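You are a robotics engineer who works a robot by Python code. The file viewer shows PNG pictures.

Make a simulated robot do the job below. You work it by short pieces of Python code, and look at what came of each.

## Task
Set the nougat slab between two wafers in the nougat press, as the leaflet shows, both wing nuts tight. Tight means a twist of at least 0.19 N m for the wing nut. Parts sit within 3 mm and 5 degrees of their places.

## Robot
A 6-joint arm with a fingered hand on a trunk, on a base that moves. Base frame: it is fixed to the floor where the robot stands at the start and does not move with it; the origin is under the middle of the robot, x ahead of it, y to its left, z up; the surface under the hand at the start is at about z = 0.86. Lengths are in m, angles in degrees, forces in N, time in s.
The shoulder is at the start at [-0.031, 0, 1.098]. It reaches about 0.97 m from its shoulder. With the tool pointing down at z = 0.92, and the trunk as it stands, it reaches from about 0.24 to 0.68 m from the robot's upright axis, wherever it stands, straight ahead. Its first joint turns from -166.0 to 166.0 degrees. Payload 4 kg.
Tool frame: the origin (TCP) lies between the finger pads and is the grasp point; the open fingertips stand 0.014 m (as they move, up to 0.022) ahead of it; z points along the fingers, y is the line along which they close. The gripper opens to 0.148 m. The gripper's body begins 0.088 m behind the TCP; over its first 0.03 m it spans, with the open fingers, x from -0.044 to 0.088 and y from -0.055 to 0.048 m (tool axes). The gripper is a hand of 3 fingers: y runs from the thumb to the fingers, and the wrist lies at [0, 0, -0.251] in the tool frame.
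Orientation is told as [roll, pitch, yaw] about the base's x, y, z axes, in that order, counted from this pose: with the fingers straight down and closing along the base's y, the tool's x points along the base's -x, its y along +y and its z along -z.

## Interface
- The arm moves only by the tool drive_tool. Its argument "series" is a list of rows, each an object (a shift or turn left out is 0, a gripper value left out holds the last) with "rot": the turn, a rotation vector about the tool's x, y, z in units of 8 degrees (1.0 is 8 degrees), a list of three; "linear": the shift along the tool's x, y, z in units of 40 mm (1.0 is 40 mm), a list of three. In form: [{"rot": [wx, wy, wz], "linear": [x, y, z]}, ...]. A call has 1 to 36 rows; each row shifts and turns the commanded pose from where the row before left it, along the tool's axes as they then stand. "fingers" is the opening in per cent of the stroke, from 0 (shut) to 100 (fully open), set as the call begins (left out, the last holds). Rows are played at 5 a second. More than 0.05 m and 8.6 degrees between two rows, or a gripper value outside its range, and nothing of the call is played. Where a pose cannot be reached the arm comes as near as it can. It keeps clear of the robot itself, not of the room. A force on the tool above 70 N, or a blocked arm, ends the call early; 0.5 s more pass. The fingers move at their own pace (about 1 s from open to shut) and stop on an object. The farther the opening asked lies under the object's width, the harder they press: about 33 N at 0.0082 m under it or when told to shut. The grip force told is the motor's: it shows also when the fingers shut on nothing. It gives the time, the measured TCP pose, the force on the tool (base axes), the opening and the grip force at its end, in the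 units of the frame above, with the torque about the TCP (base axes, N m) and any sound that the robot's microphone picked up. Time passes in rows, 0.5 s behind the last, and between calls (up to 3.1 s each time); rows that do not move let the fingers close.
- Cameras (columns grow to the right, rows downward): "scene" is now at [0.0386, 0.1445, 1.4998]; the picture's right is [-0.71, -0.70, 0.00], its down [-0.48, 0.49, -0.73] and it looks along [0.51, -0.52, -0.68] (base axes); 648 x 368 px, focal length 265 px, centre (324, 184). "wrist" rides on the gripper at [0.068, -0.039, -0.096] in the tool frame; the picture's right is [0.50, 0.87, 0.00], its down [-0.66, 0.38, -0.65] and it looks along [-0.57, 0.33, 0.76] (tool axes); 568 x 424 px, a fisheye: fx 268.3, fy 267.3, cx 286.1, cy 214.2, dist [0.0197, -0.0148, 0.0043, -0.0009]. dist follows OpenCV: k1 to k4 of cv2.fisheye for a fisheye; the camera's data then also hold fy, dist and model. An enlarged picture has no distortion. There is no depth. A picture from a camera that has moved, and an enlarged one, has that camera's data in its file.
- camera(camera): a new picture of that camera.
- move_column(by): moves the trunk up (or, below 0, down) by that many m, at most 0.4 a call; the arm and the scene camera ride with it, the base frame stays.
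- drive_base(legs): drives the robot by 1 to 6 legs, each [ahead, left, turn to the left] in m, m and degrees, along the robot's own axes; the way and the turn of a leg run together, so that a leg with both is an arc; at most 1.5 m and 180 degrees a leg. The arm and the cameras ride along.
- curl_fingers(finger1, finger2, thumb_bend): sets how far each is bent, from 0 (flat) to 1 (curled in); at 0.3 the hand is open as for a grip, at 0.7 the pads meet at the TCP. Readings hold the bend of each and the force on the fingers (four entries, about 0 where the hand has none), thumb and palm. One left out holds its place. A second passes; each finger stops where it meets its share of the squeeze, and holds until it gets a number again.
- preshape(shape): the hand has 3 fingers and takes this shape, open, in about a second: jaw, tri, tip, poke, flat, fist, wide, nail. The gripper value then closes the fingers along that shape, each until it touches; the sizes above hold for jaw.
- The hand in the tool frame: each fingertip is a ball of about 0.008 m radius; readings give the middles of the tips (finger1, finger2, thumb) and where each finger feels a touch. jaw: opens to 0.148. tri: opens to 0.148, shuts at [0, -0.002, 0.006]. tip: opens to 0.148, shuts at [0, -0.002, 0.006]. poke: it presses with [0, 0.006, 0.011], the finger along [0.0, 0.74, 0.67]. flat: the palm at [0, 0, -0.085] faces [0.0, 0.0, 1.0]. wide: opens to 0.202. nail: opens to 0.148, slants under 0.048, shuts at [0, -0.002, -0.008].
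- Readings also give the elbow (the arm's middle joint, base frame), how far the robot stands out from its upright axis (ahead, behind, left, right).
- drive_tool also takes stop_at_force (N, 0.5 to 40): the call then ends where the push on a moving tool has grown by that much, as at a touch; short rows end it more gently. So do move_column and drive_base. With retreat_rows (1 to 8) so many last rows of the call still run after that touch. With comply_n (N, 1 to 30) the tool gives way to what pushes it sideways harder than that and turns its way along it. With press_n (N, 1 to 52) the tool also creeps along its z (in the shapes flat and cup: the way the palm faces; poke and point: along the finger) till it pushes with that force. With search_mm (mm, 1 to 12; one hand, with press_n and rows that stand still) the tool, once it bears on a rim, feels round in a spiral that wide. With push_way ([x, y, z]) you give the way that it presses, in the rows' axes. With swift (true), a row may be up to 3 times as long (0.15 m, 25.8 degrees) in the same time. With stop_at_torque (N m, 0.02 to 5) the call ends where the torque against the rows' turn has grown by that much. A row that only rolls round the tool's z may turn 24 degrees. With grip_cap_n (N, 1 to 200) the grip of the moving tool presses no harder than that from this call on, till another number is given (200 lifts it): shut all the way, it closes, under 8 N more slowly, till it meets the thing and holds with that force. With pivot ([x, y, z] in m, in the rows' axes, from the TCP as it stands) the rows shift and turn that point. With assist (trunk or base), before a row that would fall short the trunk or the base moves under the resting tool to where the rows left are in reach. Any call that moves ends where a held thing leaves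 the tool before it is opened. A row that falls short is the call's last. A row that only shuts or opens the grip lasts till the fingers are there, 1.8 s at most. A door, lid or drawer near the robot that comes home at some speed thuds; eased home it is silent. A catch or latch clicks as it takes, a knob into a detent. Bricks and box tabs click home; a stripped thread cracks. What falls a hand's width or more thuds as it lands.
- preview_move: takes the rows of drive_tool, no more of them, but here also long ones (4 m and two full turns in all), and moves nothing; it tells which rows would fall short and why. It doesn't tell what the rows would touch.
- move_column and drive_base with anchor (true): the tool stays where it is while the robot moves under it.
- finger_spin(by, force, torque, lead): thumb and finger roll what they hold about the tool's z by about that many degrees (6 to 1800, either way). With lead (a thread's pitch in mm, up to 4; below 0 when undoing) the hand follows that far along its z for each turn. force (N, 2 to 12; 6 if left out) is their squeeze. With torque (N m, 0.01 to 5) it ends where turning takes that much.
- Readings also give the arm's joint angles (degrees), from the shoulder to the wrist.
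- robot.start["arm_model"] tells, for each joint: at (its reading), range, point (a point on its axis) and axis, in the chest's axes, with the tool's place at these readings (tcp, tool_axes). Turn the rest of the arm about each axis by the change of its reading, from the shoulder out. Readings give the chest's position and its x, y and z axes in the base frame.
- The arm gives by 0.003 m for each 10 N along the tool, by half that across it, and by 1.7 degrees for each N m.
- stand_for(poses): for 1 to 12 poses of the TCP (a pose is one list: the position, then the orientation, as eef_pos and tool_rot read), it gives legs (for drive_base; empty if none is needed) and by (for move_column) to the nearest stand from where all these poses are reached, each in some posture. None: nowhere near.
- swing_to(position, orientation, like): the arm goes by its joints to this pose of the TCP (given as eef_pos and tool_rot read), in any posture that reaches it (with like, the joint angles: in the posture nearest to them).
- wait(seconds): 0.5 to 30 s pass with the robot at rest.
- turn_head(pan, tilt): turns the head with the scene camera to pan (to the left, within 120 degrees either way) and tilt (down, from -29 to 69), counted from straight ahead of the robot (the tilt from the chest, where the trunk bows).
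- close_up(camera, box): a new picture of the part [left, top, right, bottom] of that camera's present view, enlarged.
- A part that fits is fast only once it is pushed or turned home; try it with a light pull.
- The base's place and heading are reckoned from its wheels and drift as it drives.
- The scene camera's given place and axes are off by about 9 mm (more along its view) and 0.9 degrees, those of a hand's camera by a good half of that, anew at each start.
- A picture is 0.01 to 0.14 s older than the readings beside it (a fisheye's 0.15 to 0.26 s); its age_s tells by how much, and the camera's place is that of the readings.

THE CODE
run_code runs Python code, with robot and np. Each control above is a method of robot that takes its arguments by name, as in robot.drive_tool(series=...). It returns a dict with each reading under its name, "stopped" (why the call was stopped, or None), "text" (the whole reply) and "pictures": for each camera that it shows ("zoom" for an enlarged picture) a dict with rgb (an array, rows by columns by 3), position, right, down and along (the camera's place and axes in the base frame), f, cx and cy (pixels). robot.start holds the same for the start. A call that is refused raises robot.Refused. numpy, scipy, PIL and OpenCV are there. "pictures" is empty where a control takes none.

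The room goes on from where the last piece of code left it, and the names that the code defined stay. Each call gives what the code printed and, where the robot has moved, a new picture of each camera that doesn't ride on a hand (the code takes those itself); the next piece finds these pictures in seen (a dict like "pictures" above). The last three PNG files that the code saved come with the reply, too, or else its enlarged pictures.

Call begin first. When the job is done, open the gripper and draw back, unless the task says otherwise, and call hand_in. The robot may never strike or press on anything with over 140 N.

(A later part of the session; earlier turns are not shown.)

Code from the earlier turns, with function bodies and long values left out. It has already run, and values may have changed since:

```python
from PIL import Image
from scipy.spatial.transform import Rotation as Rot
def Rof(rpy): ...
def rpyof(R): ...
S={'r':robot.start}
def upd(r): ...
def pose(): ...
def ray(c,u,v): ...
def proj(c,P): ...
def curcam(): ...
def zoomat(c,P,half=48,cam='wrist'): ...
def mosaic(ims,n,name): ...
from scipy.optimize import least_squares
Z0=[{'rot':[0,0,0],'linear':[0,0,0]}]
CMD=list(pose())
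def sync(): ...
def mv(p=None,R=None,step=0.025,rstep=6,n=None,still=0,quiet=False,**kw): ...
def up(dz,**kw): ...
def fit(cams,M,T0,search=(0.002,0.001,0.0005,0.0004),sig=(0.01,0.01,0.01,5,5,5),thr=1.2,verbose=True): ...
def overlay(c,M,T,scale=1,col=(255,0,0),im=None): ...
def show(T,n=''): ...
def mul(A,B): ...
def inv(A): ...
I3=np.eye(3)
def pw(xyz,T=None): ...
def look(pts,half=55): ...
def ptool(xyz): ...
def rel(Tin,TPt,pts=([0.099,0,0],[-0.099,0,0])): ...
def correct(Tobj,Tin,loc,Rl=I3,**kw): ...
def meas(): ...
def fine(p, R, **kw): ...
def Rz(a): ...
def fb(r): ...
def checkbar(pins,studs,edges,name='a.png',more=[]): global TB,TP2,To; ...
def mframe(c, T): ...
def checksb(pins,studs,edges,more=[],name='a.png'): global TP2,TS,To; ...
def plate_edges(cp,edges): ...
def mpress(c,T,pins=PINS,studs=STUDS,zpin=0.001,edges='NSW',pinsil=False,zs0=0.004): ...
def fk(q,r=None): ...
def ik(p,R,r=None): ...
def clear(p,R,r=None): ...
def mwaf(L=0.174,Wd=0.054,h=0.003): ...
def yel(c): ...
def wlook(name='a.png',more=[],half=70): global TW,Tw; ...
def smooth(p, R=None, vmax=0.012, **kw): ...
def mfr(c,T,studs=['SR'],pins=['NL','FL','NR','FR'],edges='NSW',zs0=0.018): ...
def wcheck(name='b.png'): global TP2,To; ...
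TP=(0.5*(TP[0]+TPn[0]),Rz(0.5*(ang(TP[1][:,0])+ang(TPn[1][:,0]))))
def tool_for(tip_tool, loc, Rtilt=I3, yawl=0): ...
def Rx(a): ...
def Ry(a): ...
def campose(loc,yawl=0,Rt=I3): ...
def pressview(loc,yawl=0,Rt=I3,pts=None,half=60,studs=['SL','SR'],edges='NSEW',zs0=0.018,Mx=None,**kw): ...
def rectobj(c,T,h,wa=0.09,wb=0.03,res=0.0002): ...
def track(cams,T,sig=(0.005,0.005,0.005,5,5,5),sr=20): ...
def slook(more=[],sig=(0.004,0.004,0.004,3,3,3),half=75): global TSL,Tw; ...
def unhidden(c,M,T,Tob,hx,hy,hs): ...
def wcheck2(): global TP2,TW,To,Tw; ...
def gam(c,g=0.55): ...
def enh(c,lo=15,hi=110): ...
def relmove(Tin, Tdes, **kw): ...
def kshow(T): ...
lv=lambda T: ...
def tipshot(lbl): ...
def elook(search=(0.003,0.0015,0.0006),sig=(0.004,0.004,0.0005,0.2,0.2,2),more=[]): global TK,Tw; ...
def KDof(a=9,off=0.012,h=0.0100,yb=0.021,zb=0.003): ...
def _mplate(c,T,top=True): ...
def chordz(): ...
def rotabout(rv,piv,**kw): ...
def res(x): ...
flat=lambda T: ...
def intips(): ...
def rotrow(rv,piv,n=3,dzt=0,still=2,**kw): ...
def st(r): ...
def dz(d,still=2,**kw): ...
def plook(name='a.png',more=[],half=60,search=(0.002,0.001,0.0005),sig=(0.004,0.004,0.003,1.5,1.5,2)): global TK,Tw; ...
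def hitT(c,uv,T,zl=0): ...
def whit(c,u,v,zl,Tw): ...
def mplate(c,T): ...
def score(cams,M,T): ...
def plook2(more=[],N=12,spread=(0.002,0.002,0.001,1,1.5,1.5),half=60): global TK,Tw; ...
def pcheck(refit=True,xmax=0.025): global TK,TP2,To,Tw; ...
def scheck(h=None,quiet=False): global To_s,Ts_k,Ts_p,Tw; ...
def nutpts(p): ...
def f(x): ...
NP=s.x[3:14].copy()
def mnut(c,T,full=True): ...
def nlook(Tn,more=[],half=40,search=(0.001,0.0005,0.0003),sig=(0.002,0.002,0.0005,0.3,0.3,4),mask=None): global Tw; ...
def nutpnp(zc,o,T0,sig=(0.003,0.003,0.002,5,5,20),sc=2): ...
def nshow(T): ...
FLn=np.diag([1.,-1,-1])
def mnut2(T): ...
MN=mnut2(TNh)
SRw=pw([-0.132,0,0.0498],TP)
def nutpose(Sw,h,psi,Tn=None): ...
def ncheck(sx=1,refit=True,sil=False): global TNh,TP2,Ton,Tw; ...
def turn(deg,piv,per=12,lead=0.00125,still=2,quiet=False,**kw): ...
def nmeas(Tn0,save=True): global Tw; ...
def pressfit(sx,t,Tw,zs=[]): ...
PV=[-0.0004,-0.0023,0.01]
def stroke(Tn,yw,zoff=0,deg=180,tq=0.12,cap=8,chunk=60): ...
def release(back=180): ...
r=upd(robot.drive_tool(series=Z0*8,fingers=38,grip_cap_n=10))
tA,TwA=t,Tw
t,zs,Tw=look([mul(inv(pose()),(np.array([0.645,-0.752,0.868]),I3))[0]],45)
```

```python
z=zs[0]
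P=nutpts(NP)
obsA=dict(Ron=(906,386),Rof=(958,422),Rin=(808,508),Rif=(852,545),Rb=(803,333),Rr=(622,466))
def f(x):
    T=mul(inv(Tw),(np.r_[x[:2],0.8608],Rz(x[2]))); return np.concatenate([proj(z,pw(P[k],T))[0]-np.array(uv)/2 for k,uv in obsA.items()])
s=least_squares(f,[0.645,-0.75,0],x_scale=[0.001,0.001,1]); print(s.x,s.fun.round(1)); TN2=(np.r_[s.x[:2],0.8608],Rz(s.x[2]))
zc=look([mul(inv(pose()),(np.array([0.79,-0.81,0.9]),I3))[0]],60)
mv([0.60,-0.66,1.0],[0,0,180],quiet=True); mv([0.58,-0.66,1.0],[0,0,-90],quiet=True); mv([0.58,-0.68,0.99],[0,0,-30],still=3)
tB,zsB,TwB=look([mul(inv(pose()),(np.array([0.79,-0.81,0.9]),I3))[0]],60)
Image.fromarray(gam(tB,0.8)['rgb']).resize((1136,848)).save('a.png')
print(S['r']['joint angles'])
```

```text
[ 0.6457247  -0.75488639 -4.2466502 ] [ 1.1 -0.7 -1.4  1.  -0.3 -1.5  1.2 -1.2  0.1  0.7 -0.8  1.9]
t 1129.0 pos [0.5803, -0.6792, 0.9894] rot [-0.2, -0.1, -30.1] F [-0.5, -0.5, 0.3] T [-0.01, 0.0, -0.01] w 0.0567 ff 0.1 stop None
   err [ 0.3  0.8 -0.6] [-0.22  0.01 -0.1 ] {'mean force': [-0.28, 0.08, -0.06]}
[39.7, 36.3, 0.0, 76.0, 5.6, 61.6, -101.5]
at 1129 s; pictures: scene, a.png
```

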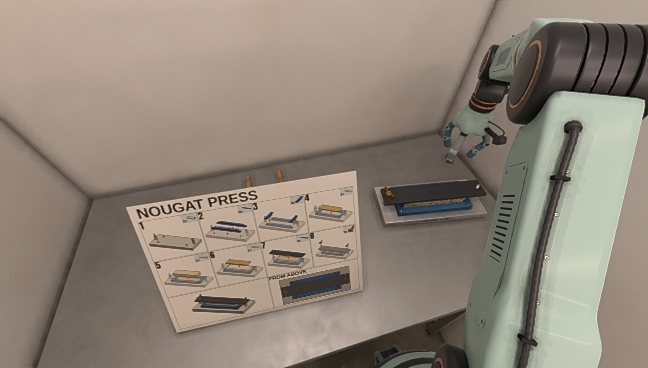

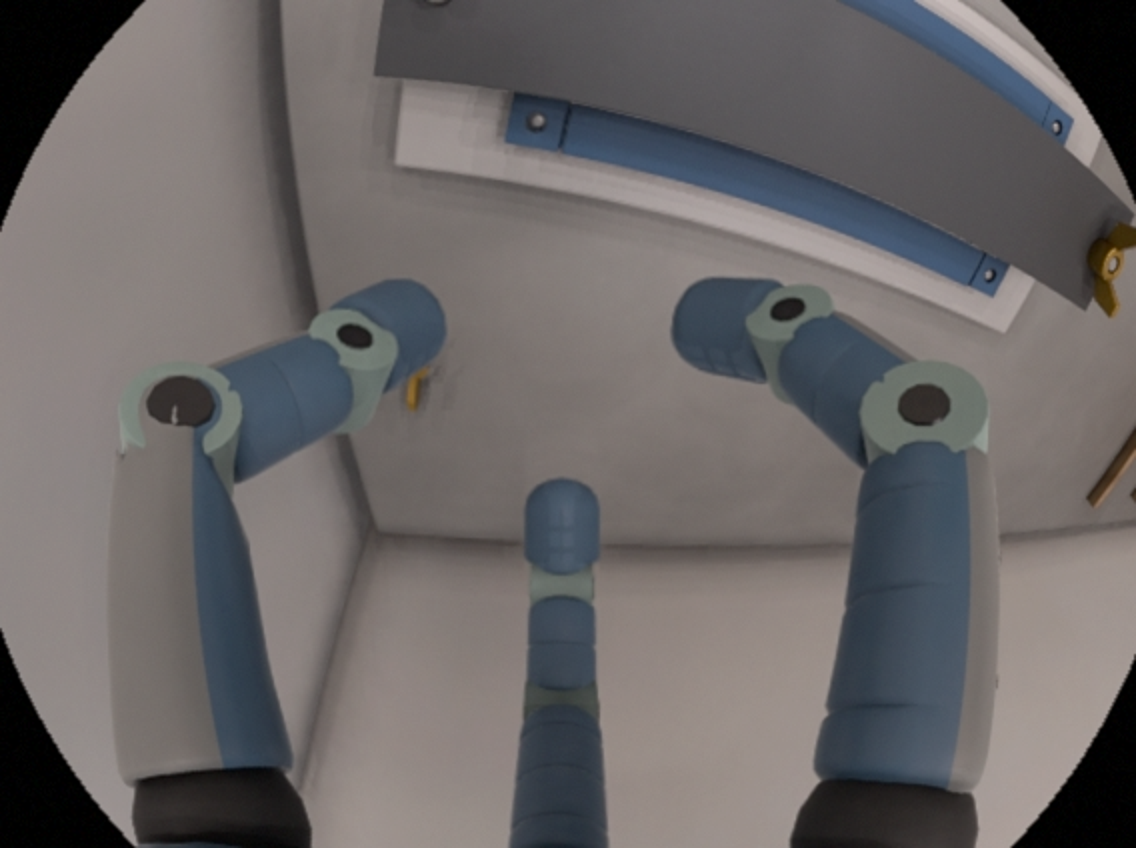

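```python
def enh2(a):
    a=np.asarray(a).astype(float).mean(2); lo,hi=np.percentile(a,[2,98]); return np.repeat((np.clip((a-lo)/(hi-lo),0,1)*255).astype('uint8')[:,:,None],3,2)
mosaic([enh2(zc[1][0]['rgb']),enh2(zsB[0]['rgb'])],2,'b.png')
def bearing(c,T,pts):
    out=[]
    for u,v in pts:
        o,d=ray(c,u,v); o=T[0]+T[1]@o; d=T[1]@d; out.append(np.degrees(np.arctan2(d[1],d[0])))
    return o,np.round(out,2)
print(bearing(tA,TwA,[(1045/2,153/2),(1090/2,180/2),(1130/2,203/2)]), bearing(tB,TwB,[(378/2,531/2),(355/2,580/2),(330/2,670/2),(303/2,780/2)]))
```

```text
Traceback (most recent call last):
  File "code200", line 4, in <module>
    mosaic([enh2(zc[1][0]['rgb']),enh2(zsB[0]['rgb'])],2,'b.png')
                 ~~~~~^^^
IndexError: list index out of range
at 1129 s; pictures: none, as the robot has not moved
```

```python
def bearing(c,T,pts):
    out=[]
    for u,v in pts:
        o,d=ray(c,u,v); o=T[0]+T[1]@o; d=T[1]@d; out.append(np.degrees(np.arctan2(d[1],d[0])))
    return o,np.round(out,2)
a=np.array(Image.fromarray(enh2(tA['rgb'][50:130,488:568])).resize((568,568),Image.LANCZOS))
mosaic([a,enh2(zsB[0]['rgb'])],2,'b.png')
print(bearing(tA,TwA,[(1045/2,153/2),(1090/2,180/2),(1130/2,203/2)]), bearing(tB,TwB,[(378/2,531/2),(355/2,580/2),(330/2,670/2),(303/2,780/2)]))
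```

```text
(array([ 0.69922967, -0.64537014,  1.03488035]), array([-61.42, -62.01, -62.1 ])) (array([ 0.50760698, -0.67655937,  1.07931444]), array([-25.52, -26.5 , -26.51, -26.65]))
at 1129 s; pictures: b.png
```

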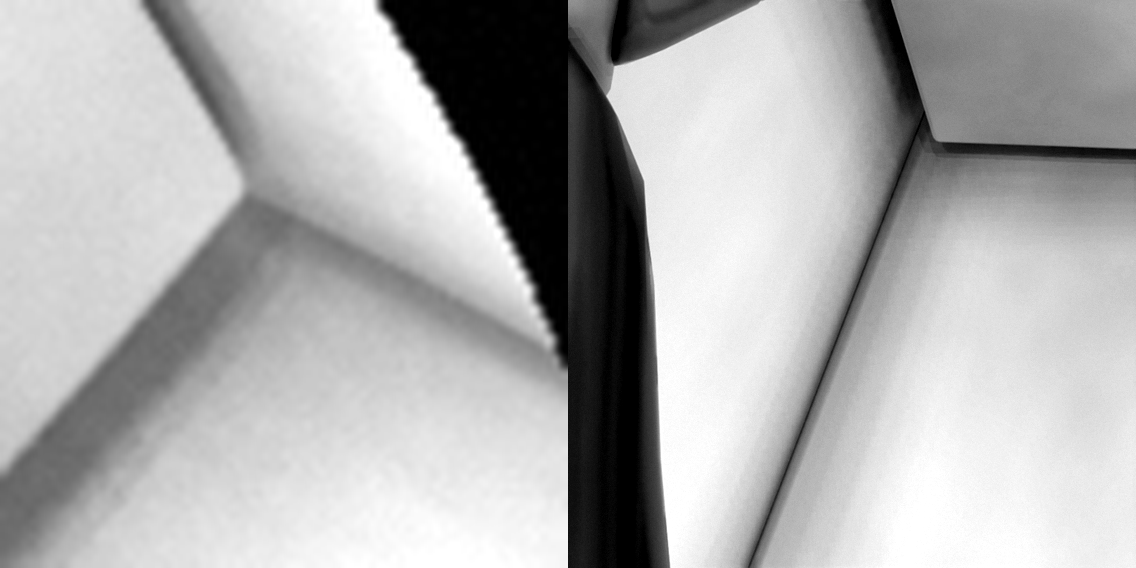

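```python
r=upd(robot.drive_tool(series=Z0*2,fingers=21,grip_cap_n=6))
mv([0.60,-0.66,1.0],[0,0,-110],quiet=True); mv([0.62,-0.68,0.98],[0,0,175.8],quiet=True)
Rg=Rot.from_rotvec(np.radians(-5)*np.array([np.cos(np.radians(-4.2)),np.sin(np.radians(-4.2)),0])).as_matrix()@Rof([0,0,175.8])
pg=TN2[0]-Rg@[0,-0.002,0.017]; print(pg,rpyof(Rg),clear(pg,Rg))
mv(pg+[0,0.03,0.04],Rg,still=1)
r=mv(pg+[0,0,0.024],Rg,step=0.005,still=3,stop_at_force=5); st(r)
t,zs,Tw=look([mul(inv(pose()),(TN2[0]+[0,0,0.01],I3))[0]],45)
Tn0=mul(inv(Tw),TN2); nshow(Tn0); best=None
for dx in [(0,0),(0.002,0),(-0.002,0),(0,0.002),(0,-0.002)]:
    T=fit([gam(zs[0])],MN,(Tn0[0]+[*dx,0],Tn0[1]),search=(0.002,0.001,0.0007,0.0004,0.0002),sig=(0.002,0.002,0.0003,0.1,0.1,5),thr=2,verbose=False); sc=score([gam(zs[0])],MN,T)
    if best is None or sc>best[0]: best=(sc,T)
Tn=best[1]; nshow(Tn); show(mul(Tw,Tn))
Image.fromarray(overlay(gam(zs[0],0.7),MN,Tn)).save('b.png')
c=robot.camera(camera='scene')['pictures']['scene']
Image.fromarray(gam(zoomat(c,[0.645,-0.75,1.0],130,'scene'),0.8)['rgb']).resize((1296,736),Image.LANCZOS).save('c.png')
```

```text
[ 0.64568729 -0.75539576  0.87790962] [  5.    0.  175.8] {'q': array([39., 61.,  0., 47.,  1., 63., 56.]), 'cost': np.float64(0.0), 'fore': np.float64(0.273), 'upper': np.float64(0.245), 'hand': np.float64(0.45), 'elbow': array([ 0.393, -0.522,  1.234])}
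t 1137.7 pos [0.6456, -0.7271, 0.9182] rot [4.8, -0.1, 175.7] F [0.3, 0.2, 1.0] T [-0.01, -0.03, 0.0] w 0.0297 ff 0.2 stop None
   err [-0.1 -1.7  0.3] [ 0.21  0.08 -0.1 ] {}
t 1139.9 pos [0.6461, -0.7547, 0.9029] rot [4.9, 0.0, 175.7] F [-0.5, -0.7, -0.5] T [0.01, -0.01, 0.01] w 0.0297 ff 0.1 stop None
   err [0.4 0.7 1. ] [ 0.1  -0.01 -0.1 ] {'mean force': [0.07, -0.03, -0.02]}
[0.6461, -0.7547, 0.9029] [4.9, 0.0, 175.7] [0.07, -0.03, -0.02] [0.1, 0.1, 0.1, 0.1, 0.1, 0.0] w 0.0297 ff 0.1 [[0.0203, 0.0131, 0.0068], [-0.0207, 0.0117, 0.0067], [-0.0002, -0.024, 0.0059]] h [36.7, 36.7, 34.5] dz [None, None, None] 
nut in tool mm [-0.51 -3.5  41.76] deg [ 5.01 -0.01 -0.05]
nut in tool mm [ 0.63 -4.39 40.71] deg [ 5.12 -0.07 -0.4 ]
 [ 646.93 -754.    861.77] [ 0.11  0.08 -3.9 ]
at 1140 s; pictures: scene, b.png, c.png
```

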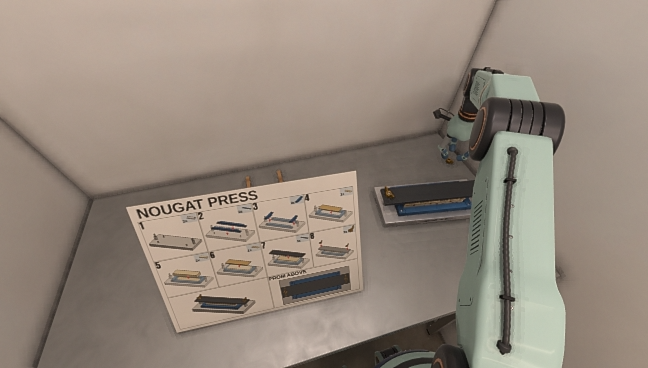

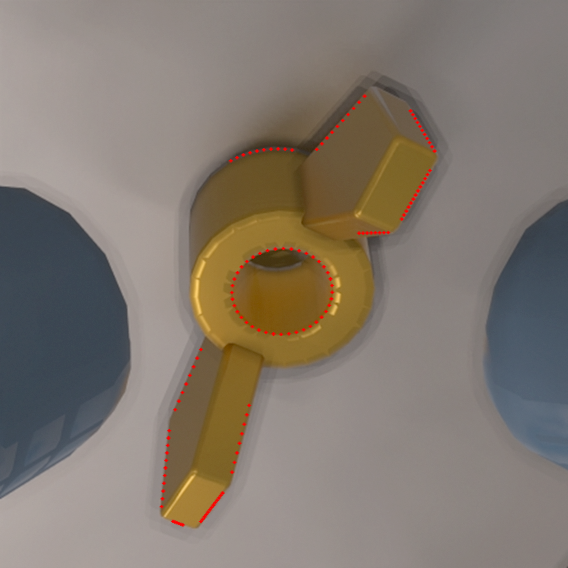

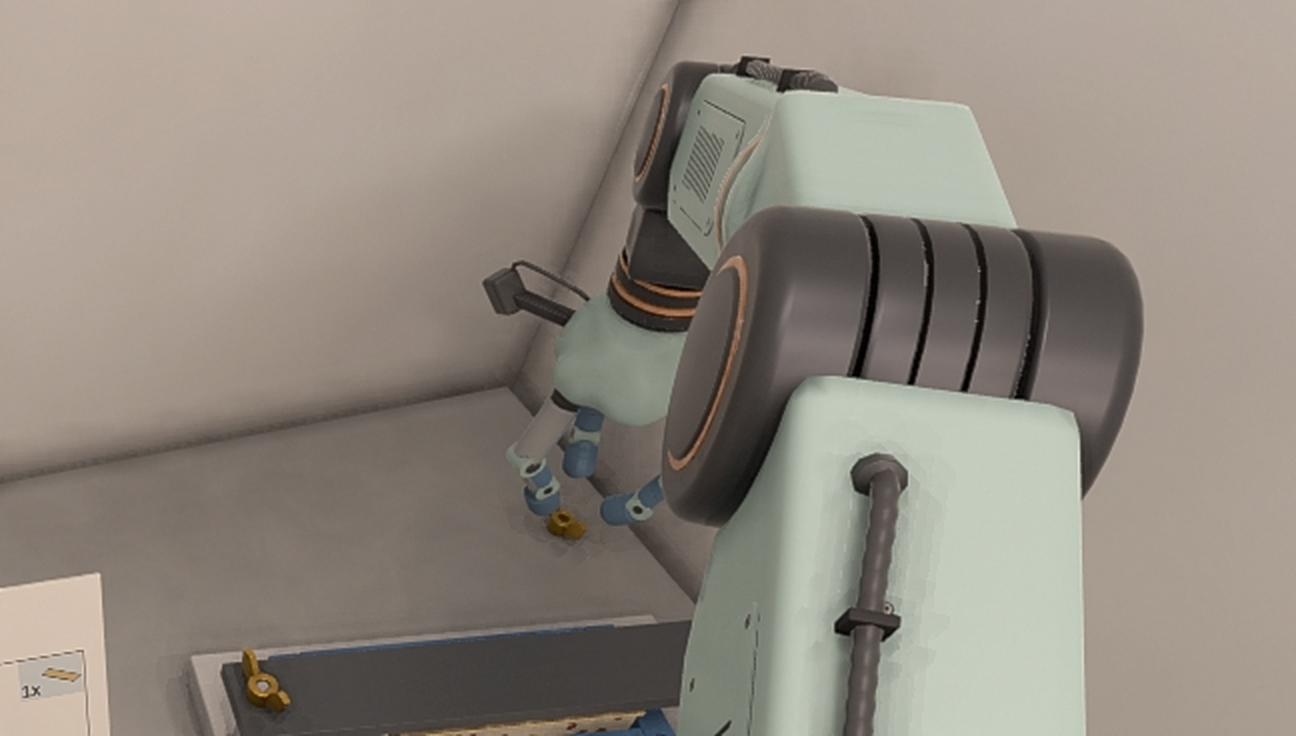

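```python
r=mv(CMD[0]+[0.0004,0.0003,-0.019],step=0.004,still=2,quiet=True); st(r)
for i in range(12):
    r=dz(-0.001)
    if r['mean force'][2]>1.2: break
r=dz(0.0003)
r=upd(robot.drive_tool(series=Z0*9,fingers=0,grip_cap_n=6)); st(r)
r=upd(robot.wait(seconds=1.0)); st(r); print(r.get('touch'))
ZG=CMD[0][2]
up(0.008,step=0.004,still=2,quiet=True); st(S['r'])
t,zs,Tw=look([[0,0,0.004]],50)
Tn0=(np.array([0.0005,-0.002,0.016]),Rx(5)@FLn); best=None
for a in (0,-6,6,12,-12):
    T=fit([gam(zs[0])],MN,(Tn0[0],Rz(a)@Tn0[1]),search=(0.002,0.001,0.0007,0.0004,0.0002),sig=(0.002,0.002,0.001,3,3,5),thr=2,verbose=False); sc=score([gam(zs[0])],MN,T)
    if best is None or sc>best[0]: best=(sc,T)
TNh=best[1]; nshow(TNh); show(mul(Tw,TNh))
Image.fromarray(overlay(gam(zs[0],0.7),MN,TNh)).save('b.png')
```

```text
[0.6473, -0.7559, 0.8835] [4.9, 0.0, 175.7] [0.09, -0.18, -0.11] [0.0, 0.1, 0.1, 0.0, 0.0, 0.1] w 0.0297 ff 0.1 [[0.0203, 0.0131, 0.0068], [-0.0207, 0.0117, 0.0067], [-0.0002, -0.024, 0.0059]] h [17.3, 17.3, 15.1] dz [None, None, None] 
[0.6463, -0.7541, 0.883] [4.9, 0.0, 175.7] [0.31, -0.1, -0.26] [0.1, 0.0, 0.1, 0.1, 0.1, 0.1] w 0.0297 ff 0.0 [[0.0203, 0.0131, 0.0068], [-0.0207, 0.0117, 0.0067], [-0.0002, -0.024, 0.0059]] h [16.8, 16.8, 14.6] dz [None, None, None] 
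[0.6467, -0.7543, 0.8811] [4.9, 0.0, 175.7] [0.03, 0.34, -0.22] [0.0, 0.0, 0.0, 0.1, 0.0, 0.1] w 0.0297 ff 0.1 [[0.0203, 0.0131, 0.0068], [-0.0207, 0.0117, 0.0067], [-0.0002, -0.024, 0.0059]] h [14.9, 14.9, 12.7] dz [None, None, None] 
[0.6464, -0.7544, 0.8815] [4.9, 0.0, 175.7] [-0.22, -0.4, 0.1] [0.1, 0.0, 0.0, 0.0, 0.1, 0.0] w 0.0297 ff 0.1 [[0.0203, 0.0131, 0.0068], [-0.0207, 0.0117, 0.0067], [-0.0002, -0.024, 0.0059]] h [15.3, 15.3, 13.1] dz [None, None, None] 
[0.6463, -0.7535, 0.8796] [4.9, 0.0, 175.7] [0.11, 0.22, -0.16] [0.0, 0.0, 0.0, 0.0, 0.0, 0.1] w 0.0297 ff 0.0 [[0.0203, 0.0131, 0.0068], [-0.0207, 0.0117, 0.0067], [-0.0002, -0.024, 0.0059]] h [13.4, 13.4, 11.2] dz [None, None, None] 
[0.6465, -0.7552, 0.8783] [4.9, 0.0, 175.7] [0.32, -0.25, 0.24] [0.0, 0.1, 0.1, 0.1, 0.0, 0.0] w 0.0297 ff 0.1 [[0.0203, 0.0131, 0.0068], [-0.0207, 0.0117, 0.0067], [-0.0002, -0.024, 0.0059]] h [12.1, 12.1, 9.9] dz [None, None, None] 
[0.6465, -0.7552, 0.8784] [4.9, 0.0, 175.7] [0.12, 0.13, -0.03] [0.1, 0.0, 0.0, 0.1, 0.1, 0.1] w 0.0297 ff 0.0 [[0.0203, 0.0131, 0.0068], [-0.0207, 0.0117, 0.0067], [-0.0002, -0.024, 0.0059]] h [12.2, 12.2, 10.0] dz [None, None, None] 
[0.6463, -0.755, 0.877] [4.9, 0.0, 175.7] [-0.05, 0.23, 0.58] [0.0, 0.0, 0.0, 0.0, 0.0, 0.0] w 0.0318 ff 0.1 [[0.0203, 0.0131, 0.0068], [-0.0207, 0.0117, 0.0067], [0.0002, -0.0242, 0.0052]] h [10.8, 10.8, 9.3] dz [None, None, None] 
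[0.6464, -0.7548, 0.878] [4.8, 0.0, 175.7] [0.43, 0.41, 1.73] [0.0, 0.0, 0.0, 0.0, 2.5, 0.0] w 0.03 ff 0.1 [[0.0203, 0.0131, 0.0068], [-0.0207, 0.0117, 0.0067], [-0.0002, -0.0221, 0.0061]] h [11.8, 11.8, 9.6] dz [None, None, 8.2] 
[0.6463, -0.7547, 0.878] [4.8, 0.0, 175.7] [0.36, 0.37, 2.63] [0.0, 0.0, 0.0, 0.1, 2.8, 0.0] w 0.03 ff 0.1 [[0.0203, 0.0131, 0.0068], [-0.0207, 0.0117, 0.0067], [-0.0002, -0.0221, 0.0061]] h [11.8, 11.8, 9.6] dz [None, None, 9.4] 
[0.6469, -0.755, 0.8768] [4.9, 0.0, 175.7] [0.14, 0.42, 1.73] [4.9, 6.7, 0.0, 0.1, 7.3, 0.0] w 0.0112 ff 6.0 [[0.01, 0.0062, 0.0057], [-0.0107, 0.0071, 0.006], [0.0002, -0.0152, 0.0059]] h [11.2, 10.9, 9.1] dz [0.6, -0.1, 0.9] 
[0.6469, -0.7551, 0.8768] [4.9, 0.0, 175.7] [-0.2, 0.14, 1.12] [4.6, 7.1, 0.1, 0.1, 7.1, 0.0] w 0.011 ff 6.0 [[0.01, 0.0062, 0.0057], [-0.0121, 0.0067, 0.0073], [0.0002, -0.0152, 0.0059]] h [11.2, 9.6, 9.1] dz [0.8, -1.3, 0.3] 
[[0.0047, 0.0038, 0.0065], [-0.008, 0.0029, 0.006], [-0.0028, -0.0115, 0.0062]]
[0.6462, -0.7549, 0.8839] [4.9, 0.0, 175.7] [-0.17, -0.34, -0.03] [4.2, 7.5, 0.0, 0.1, 6.8, 0.1] w 0.0104 ff 5.2 [[0.01, 0.0062, 0.0057], [-0.0122, 0.0057, 0.0075], [0.0, -0.0167, 0.0064]] h [18.3, 16.4, 15.6] dz [0.8, -1.2, -0.5] 
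nut in tool mm [-0.11 -3.04 14.04] deg [ 2.45  2.54 -2.38]
 [ 646.04 -752.78  870.01] [-2.59 -2.39 -1.77]
at 1153 s; pictures: scene, b.png
```

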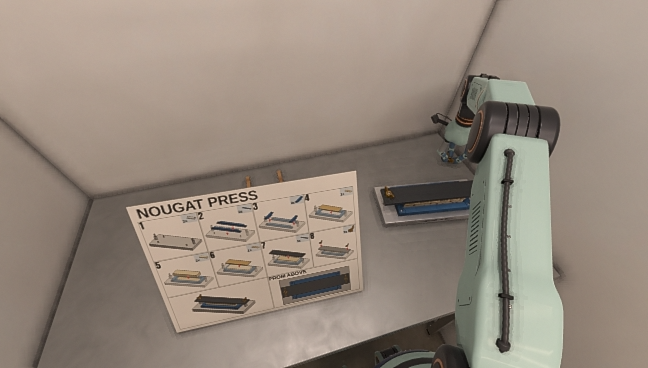

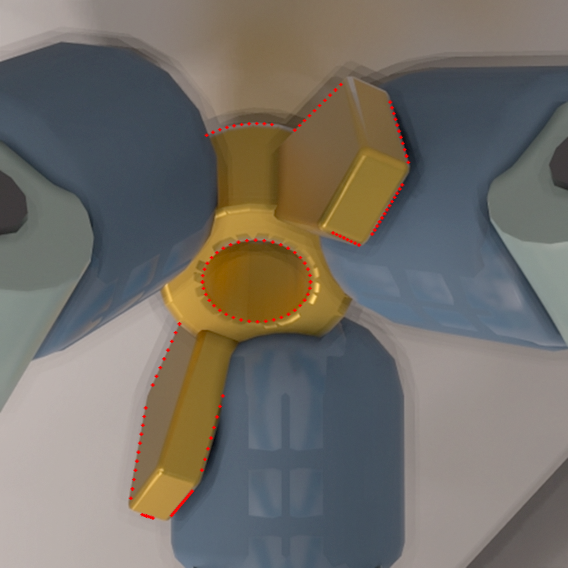

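```python
mv(CMD[0]+[0,0.04,0.005],step=0.012,quiet=True)
Rv=Rof([0,0,175.8]); mv([0.65,-0.66,CMD[0][2]-0.004],Rv,step=0.012,still=2)
r=dz(-0.004)
for i in range(12):
    r=dz(-0.001)
    if r['mean force'][2]>1.5: break
r=upd(robot.drive_tool(series=Z0*7,fingers=24,grip_cap_n=10)); st(r)
r=dz(0.0007)
t,zs,Tw=look([[0,0,0.004]],50)
def nfit(z,Tn0,sig=(0.002,0.002,0.001,3,3,5),M=None):
    best=None; M=MN if M is None else M
    for a,dx in [(0,(0,0)),(-6,(0,0)),(6,(0,0)),(12,(0,0)),(-12,(0,0)),(0,(0.0015,0)),(0,(-0.0015,0)),(0,(0,0.0015)),(0,(0,-0.0015))]:
        T=fit([gam(z)],M,(Tn0[0]+[*dx,0],Rz(a)@Tn0[1]),search=(0.002,0.001,0.0007,0.0004,0.0002),sig=sig,thr=2,verbose=False); sc=score([gam(z)],M,T)
        if best is None or sc>best[0]: best=(sc,T)
    print('score',round(best[0],1),end=' '); nshow(best[1]); Image.fromarray(overlay(gam(z,0.7),M,best[1])).save('b.png'); return best[1]
Tn=nfit(zs[0],(np.array([0,-0.002,0.015]),FLn),sig=(0.002,0.002,0.0003,0.3,0.3,5))
```

```text
t 1155.9 pos [0.6493, -0.6596, 0.8852] rot [-0.2, 0.1, 175.8] F [0.7, -0.1, -1.3] T [0.01, 0.03, 0.01] w 0.0105 ff 6.2 stop None
   err [-0.7  0.4  1. ] [ 0.19 -0.11  0.  ] {'mean force': [-0.17, 0.41, -0.26], 'touch': [[0.005, 0.0033, 0.0063], [-0.0084, 0.0027, 0.0051], [-0.0021, -0.0107, 0.0059]]}
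[0.6506, -0.6586, 0.8807] [-0.2, 0.1, 175.8] [-0.08, -0.38, -0.43] [3.4, 7.5, 0.1, 0.0, 7.2, 0.1] w 0.0105 ff 6.8 [[0.01, 0.0062, 0.0057], [-0.0121, 0.0063, 0.0056], [0.0, -0.0167, 0.0064]] h [14.5, 14.6, 13.9] dz [1.3, -0.3, -0.2] 
[0.6511, -0.6592, 0.88] [-0.2, 0.0, 175.8] [0.17, -0.03, 0.24] [3.3, 7.3, 0.0, 0.1, 7.2, 0.0] w 0.0105 ff 6.2 [[0.01, 0.0062, 0.0057], [-0.0121, 0.0063, 0.0056], [0.0, -0.0167, 0.0064]] h [13.8, 13.9, 13.2] dz [0.5, 0.4, 0.0] 
[0.6505, -0.6591, 0.8791] [-0.2, 0.1, 175.8] [0.05, -0.32, -0.77] [3.5, 7.5, 0.0, 0.0, 7.2, 0.0] w 0.0105 ff 6.0 [[0.01, 0.0062, 0.0057], [-0.0121, 0.0063, 0.0056], [0.0, -0.0167, 0.0064]] h [12.9, 13.0, 12.3] dz [-0.1, 0.6, -0.4] 
[0.6509, -0.6585, 0.8789] [-0.2, 0.1, 175.8] [-0.27, -0.07, -0.27] [3.5, 7.5, 0.1, 0.0, 7.2, 0.1] w 0.0105 ff 6.3 [[0.01, 0.0062, 0.0057], [-0.0121, 0.0063, 0.0056], [0.0, -0.0167, 0.0064]] h [12.7, 12.8, 12.1] dz [0.4, 0.0, -0.5] 
[0.6501, -0.6585, 0.8773] [-0.2, 0.1, 175.8] [0.09, -0.22, -0.19] [3.3, 7.7, 0.0, 0.1, 7.2, 0.0] w 0.0113 ff 5.9 [[0.01, 0.0062, 0.0057], [-0.0121, 0.0063, 0.0056], [0.0, -0.0167, 0.0064]] h [11.1, 11.2, 10.5] dz [0.4, 0.7, -0.1] 
[0.6502, -0.659, 0.8769] [-0.2, 0.1, 175.8] [-0.05, 0.49, 0.5] [3.3, 7.9, 0.0, 0.1, 7.2, 0.0] w 0.0114 ff 5.8 [[0.01, 0.0062, 0.0057], [-0.0121, 0.0063, 0.0056], [0.0, -0.0167, 0.0064]] h [10.7, 10.8, 10.1] dz [0.2, 0.7, -0.9] 
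[0.6502, -0.6589, 0.8766] [-0.2, 0.1, 175.8] [0.36, 0.14, 1.57] [3.5, 7.8, 0.0, 0.0, 7.3, 0.0] w 0.0114 ff 5.8 [[0.01, 0.0062, 0.0057], [-0.0121, 0.0063, 0.0056], [0.0, -0.0167, 0.0064]] h [10.4, 10.5, 9.8] dz [0.2, 0.4, -0.7] 
[0.6496, -0.6591, 0.8753] [-0.2, 0.1, 175.8] [-0.05, -0.09, 0.79] [0.1, 0.4, 0.0, 0.0, 0.1, 0.0] w 0.0351 ff 0.1 [[0.0221, 0.0127, 0.006], [-0.0226, 0.0133, 0.0055], [-0.0001, -0.0258, 0.0066]] h [8.8, 9.2, 8.3] dz [None, 9.6, None] 
[0.6496, -0.6591, 0.8753] [-0.2, 0.1, 175.8] [0.12, -0.05, -0.23] [0.0, 0.3, 0.0, 0.0, 0.0, 0.0] w 0.0357 ff 0.1 [[0.0221, 0.0127, 0.006], [-0.0226, 0.0133, 0.0055], [-0.0001, -0.0258, 0.0066]] h [8.8, 9.2, 8.3] dz [None, None, None] 
score 37.2 nut in tool mm [-0.86 -2.68 14.25] deg [ 0.47 -0.28 -1.93]
at 1164 s; pictures: scene, b.png
```

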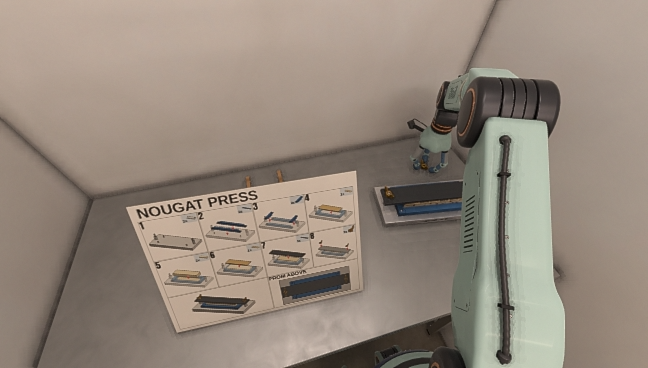

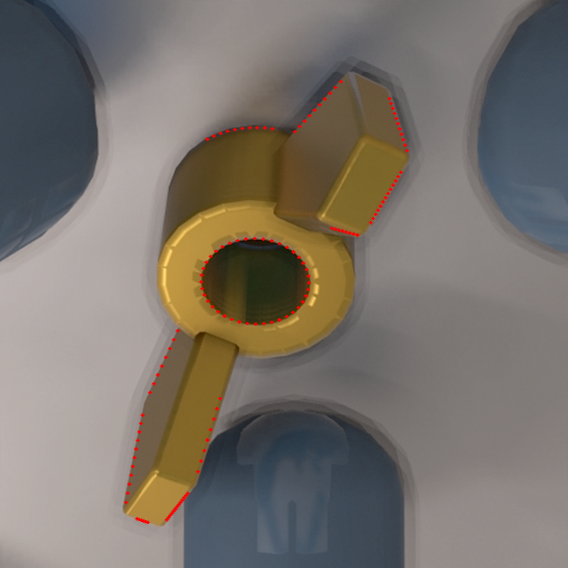

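```python
r=dz(0.0004)
r=upd(robot.drive_tool(series=Z0*9,fingers=0,grip_cap_n=6)); st(r)
r=upd(robot.wait(seconds=1.0)); st(r)
up(0.02,step=0.005,still=2,quiet=True); st(S['r'])
t,zs,Tw=look([[0,0,0.004]],50)
TNh=nfit(zs[0],(np.array([0,-0.002,0.0145]),FLn))
tilt=np.degrees(np.arccos(-TNh[1][2,2])); print('tilt',tilt)
for ps in (-15,-120,-235):
    p,R=nutpose(SRw,0.0,ps); print(ps,clear(p,R))
if tilt<2.6:
    mv([0.62,-0.64,0.985],[0,0,-120],quiet=True); mv([0.52,-0.68,0.985],[0,0,-15],quiet=True)
    p,R=nutpose(SRw,0.030,-15); mv(p,R,quiet=True)
    p,R=nutpose(SRw,0.013,-15); mv(p,R,step=0.008,still=3); st(S['r']); print(S['r']['joint angles'])
    t,zs=ncheck(-1,sil=True)
    Image.fromarray(gam(t,0.8)['rgb']).resize((1136,848)).save('a.png')
```

```text
[0.6494, -0.659, 0.8762] [-0.2, 0.1, 175.8] [0.4, 0.3, 0.14] [0.0, 0.1, 0.0, 0.2, 0.0, 0.0] w 0.0353 ff 0.1 [[0.0221, 0.0127, 0.006], [-0.0234, 0.013, 0.0058], [-0.0001, -0.0258, 0.0066]] h [9.7, 9.8, 9.2] dz [None, None, None] 
[0.6494, -0.659, 0.8762] [-0.2, 0.1, 175.8] [-0.02, 0.04, 0.18] [2.9, 5.4, 0.0, 0.0, 5.9, 0.0] w 0.0106 ff 3.6 [[0.011, 0.0074, 0.0065], [-0.0117, 0.0077, 0.0062], [0.0004, -0.0151, 0.0069]] h [9.2, 9.5, 8.9] dz [-0.3, 0.0, -0.8] 
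[0.6494, -0.659, 0.8763] [-0.2, 0.1, 175.8] [-0.26, -0.07, 0.38] [2.7, 5.3, 0.1, 0.0, 6.0, 0.0] w 0.0104 ff 3.9 [[0.011, 0.0074, 0.0065], [-0.0111, 0.007, 0.0069], [0.0004, -0.0151, 0.0069]] h [9.3, 8.9, 9.0] dz [-0.5, -0.2, -1.0] 
[0.6506, -0.6598, 0.8965] [-0.2, 0.1, 175.8] [0.19, 0.03, -0.33] [3.2, 6.8, 0.0, 0.0, 7.8, 0.1] w 0.0105 ff 5.5 [[0.011, 0.0074, 0.0065], [-0.0107, 0.0071, 0.0063], [-0.0003, -0.0154, 0.0054]] h [29.5, 29.7, 30.7] dz [-0.1, 1.1, -0.5] 
score 39.3 nut in tool mm [ 0.86 -1.51 14.34] deg [-0.36  3.09 -1.52]
tilt 3.1118384611021828
-15 {'q': array([  48.,   34.,    0.,   90.,    8.,   51., -127.]), 'cost': np.float64(0.0), 'fore': np.float64(0.352), 'upper': np.float64(0.324), 'hand': np.float64(0.401), 'elbow': array([ 0.305, -0.484,  1.387])}
-120 {'q': array([ 48.,  34.,   0.,  90.,   8.,  51., -22.]), 'cost': np.float64(0.0), 'fore': np.float64(0.353), 'upper': np.float64(0.324), 'hand': np.float64(0.404), 'elbow': array([ 0.305, -0.486,  1.386])}
-235 {'q': array([48., 34.,  0., 91.,  8., 51., 93.]), 'cost': np.float64(0.0), 'fore': np.float64(0.353), 'upper': np.float64(0.325), 'hand': np.float64(0.402), 'elbow': array([ 0.304, -0.485,  1.387])}
at 1170 s; pictures: scene, b.png
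```

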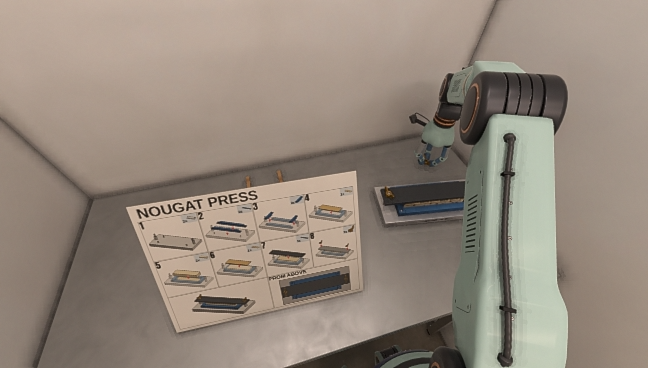

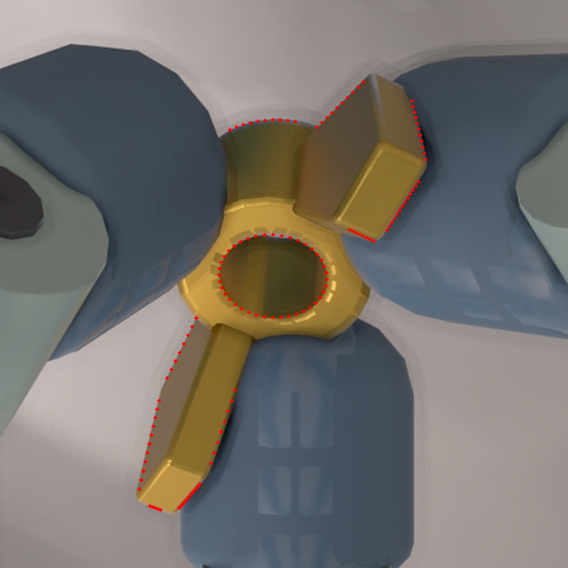

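```python
up(0.085,quiet=True)
mv([0.60,-0.64,0.985],[0,0,-120],quiet=True); mv([0.52,-0.68,0.985],[0,0,-15],quiet=True)
p,R=nutpose(SRw,0.030,-15); mv(p,R,quiet=True)
p,R=nutpose(SRw,0.013,-15); mv(p,R,step=0.008,still=3); st(S['r']); print(S['r']['joint angles'])
t,zs=ncheck(-1,sil=True)
Image.fromarray(gam(t,0.8)['rgb']).resize((1136,848)).save('a.png')
```

```text
t 1179.6 pos [0.4892, -0.7097, 0.9602] rot [-0.1, -0.3, -14.9] F [0.4, 0.1, -0.7] T [-0.03, 0.0, -0.03] w 0.0101 ff 6.0 stop None
   err [ 0.5  1.2 -0.1] [-0.17 -0.26  0.1 ] {'mean force': [-0.17, -0.26, -0.54], 'touch': [[0.0086, 0.0024, 0.0065], [-0.0088, 0.0034, 0.0059], [0.0001, -0.0083, 0.0061]]}
[0.4892, -0.7097, 0.9602] [-0.1, -0.3, -14.9] [-0.17, -0.26, -0.54] [4.3, 7.1, 0.1, 0.1, 8.9, 0.0] w 0.0101 ff 6.0 [[0.0125, 0.0064, 0.0064], [-0.0107, 0.0071, 0.0063], [0.0, -0.0154, 0.0056]] h [93.2, 93.4, 94.1] dz [0.1, -0.4, 0.5] 
[48.0, 32.4, 0.0, 90.1, 7.5, 52.1, -127.1]
fit n 122 of 138 median res 0.23 inl 1.0 dx mm [-0.15  0.13  0.15] deg [-0.02 -1.33 -0.28]
nut in tool mm [ 0.71 -1.38 14.48] deg [-0.36  1.76 -1.81]
fit n 223 of 120 median res 0.46 inl 0.91 dx mm [-0.23  0.37  0.84] deg [-0.01 -0.01 -0.16]
nut-stud mm (press axes) [ 0.52  0.07 13.48] tilt [-0.32 -1.42]
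   kinematic [ 0.87 -0.53 12.63] tilt [-0.32 -1.41] yaw 89.3
at 1180 s; pictures: scene, b.png, a.png
```

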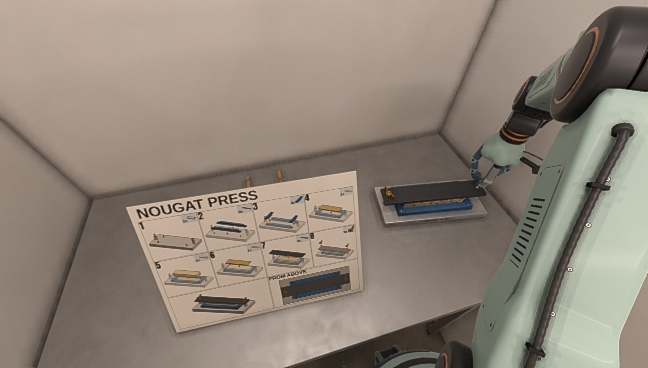

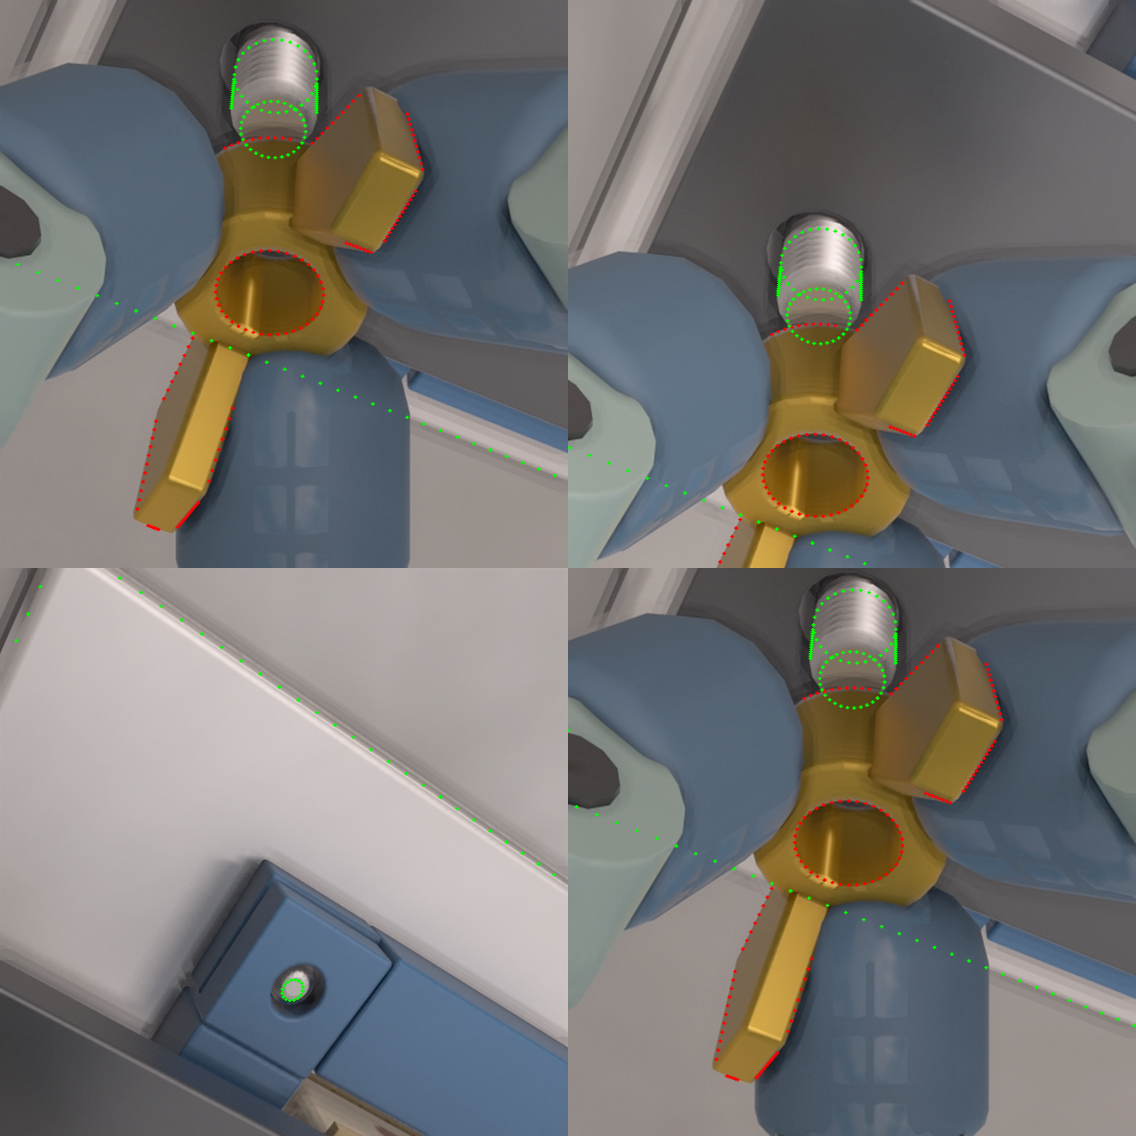

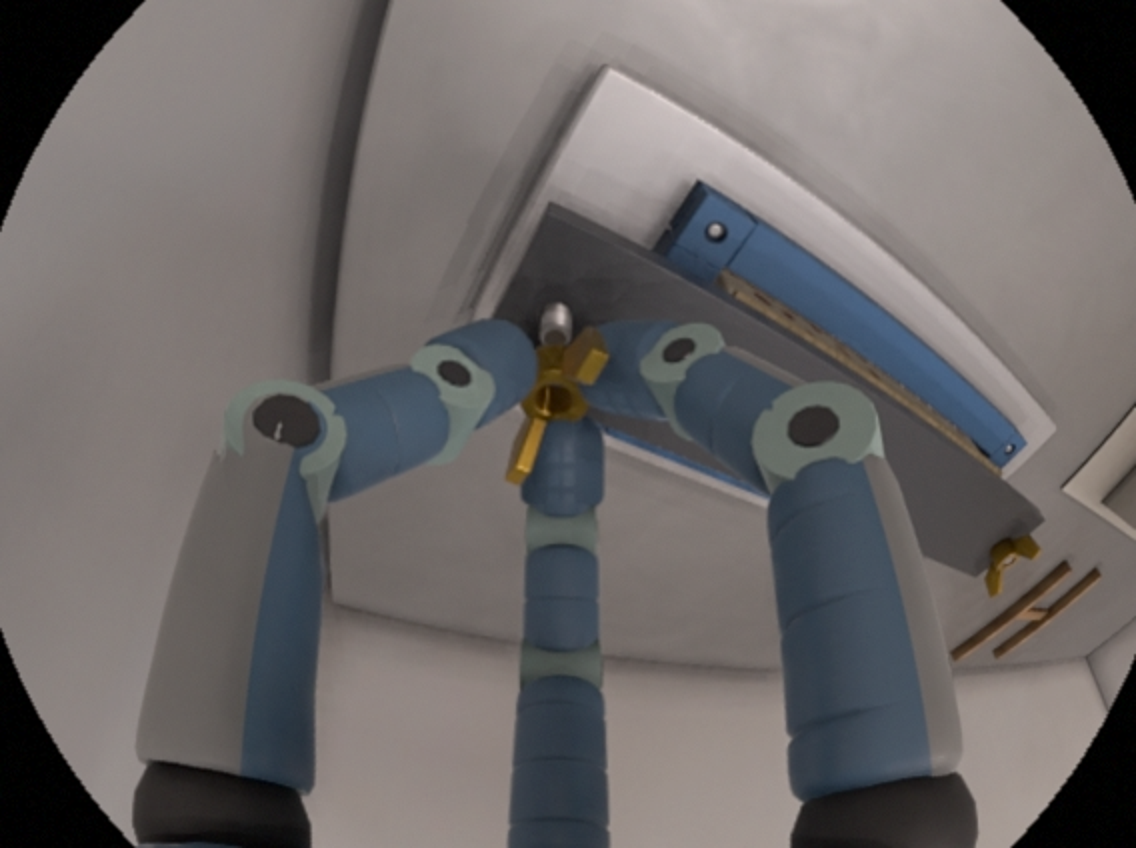

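```python
mv(CMD[0]+TP[1]@[-0.0006,-0.0001,-0.010],step=0.004,still=3,quiet=True); st(S['r'])
for i in range(12):
    r=dz(-0.001,still=3)
    if r['mean force'][2]>1.8: break
t,zs=ncheck(-1)
```

```text
[0.4888, -0.7113, 0.9503] [-0.1, -0.3, -14.9] [-0.01, -0.1, -0.12] [4.4, 7.1, 0.0, 0.1, 8.9, 0.0] w 0.0101 ff 5.9 [[0.0125, 0.0064, 0.0064], [-0.0107, 0.0071, 0.0063], [0.0, -0.0154, 0.0056]] h [83.3, 83.5, 84.2] dz [-0.1, -0.3, 0.9] 
[0.4877, -0.7112, 0.9502] [-0.1, -0.3, -14.9] [-0.06, -0.08, -0.14] [4.3, 7.1, 0.1, 0.1, 8.8, 0.0] w 0.0101 ff 6.1 [[0.0125, 0.0064, 0.0064], [-0.0107, 0.0071, 0.0063], [0.0, -0.0154, 0.0056]] h [83.2, 83.4, 84.1] dz [0.1, 0.3, 0.8] 
[0.4891, -0.7111, 0.9495] [-0.1, -0.3, -14.9] [0.04, 0.19, 0.02] [4.3, 7.1, 0.0, 0.0, 8.8, 0.0] w 0.0102 ff 6.5 [[0.0125, 0.0064, 0.0064], [-0.0107, 0.0071, 0.0063], [0.0, -0.0154, 0.0056]] h [82.5, 82.7, 83.4] dz [0.4, -0.7, 0.5] 
[0.4906, -0.711, 0.9483] [-0.1, -0.3, -14.8] [-0.12, -0.61, 1.34] [4.1, 7.3, 0.0, 0.1, 9.3, 0.1] w 0.0105 ff 6.4 [[0.0125, 0.0064, 0.0064], [-0.0107, 0.0071, 0.0063], [0.0, -0.0154, 0.0056]] h [81.3, 81.5, 82.2] dz [0.2, -0.1, 0.1] 
[0.4893, -0.7113, 0.9474] [-0.1, -0.3, -14.8] [0.91, -0.72, 2.48] [3.9, 7.9, 0.0, 0.0, 9.4, 0.0] w 0.0106 ff 6.0 [[0.0113, 0.0061, 0.0064], [-0.0107, 0.0071, 0.0063], [0.0, -0.0154, 0.0056]] h [80.4, 80.6, 81.3] dz [0.5, -0.1, 0.8] 
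fit n 123 of 138 median res 0.24 inl 1.0 dx mm [-0.15 -0.25 -0.39] deg [ 1.53 -0.1  -0.45]
nut in tool mm [ 0.57 -1.64 14.09] deg [ 1.18  1.68 -2.23]
fit n 133 of 92 median res 0.64 inl 0.84 dx mm [-0.37  0.02  1.17] deg [-0.02 -0.01 -0.14]
nut-stud mm (press axes) [-0.21 -0.42  1.89] tilt [ 1.25 -1.4 ]
   kinematic [-0.23 -1.11  0.68] tilt [ 1.24 -1.38] yaw 89.7
at 1185 s; pictures: scene, b.png
```

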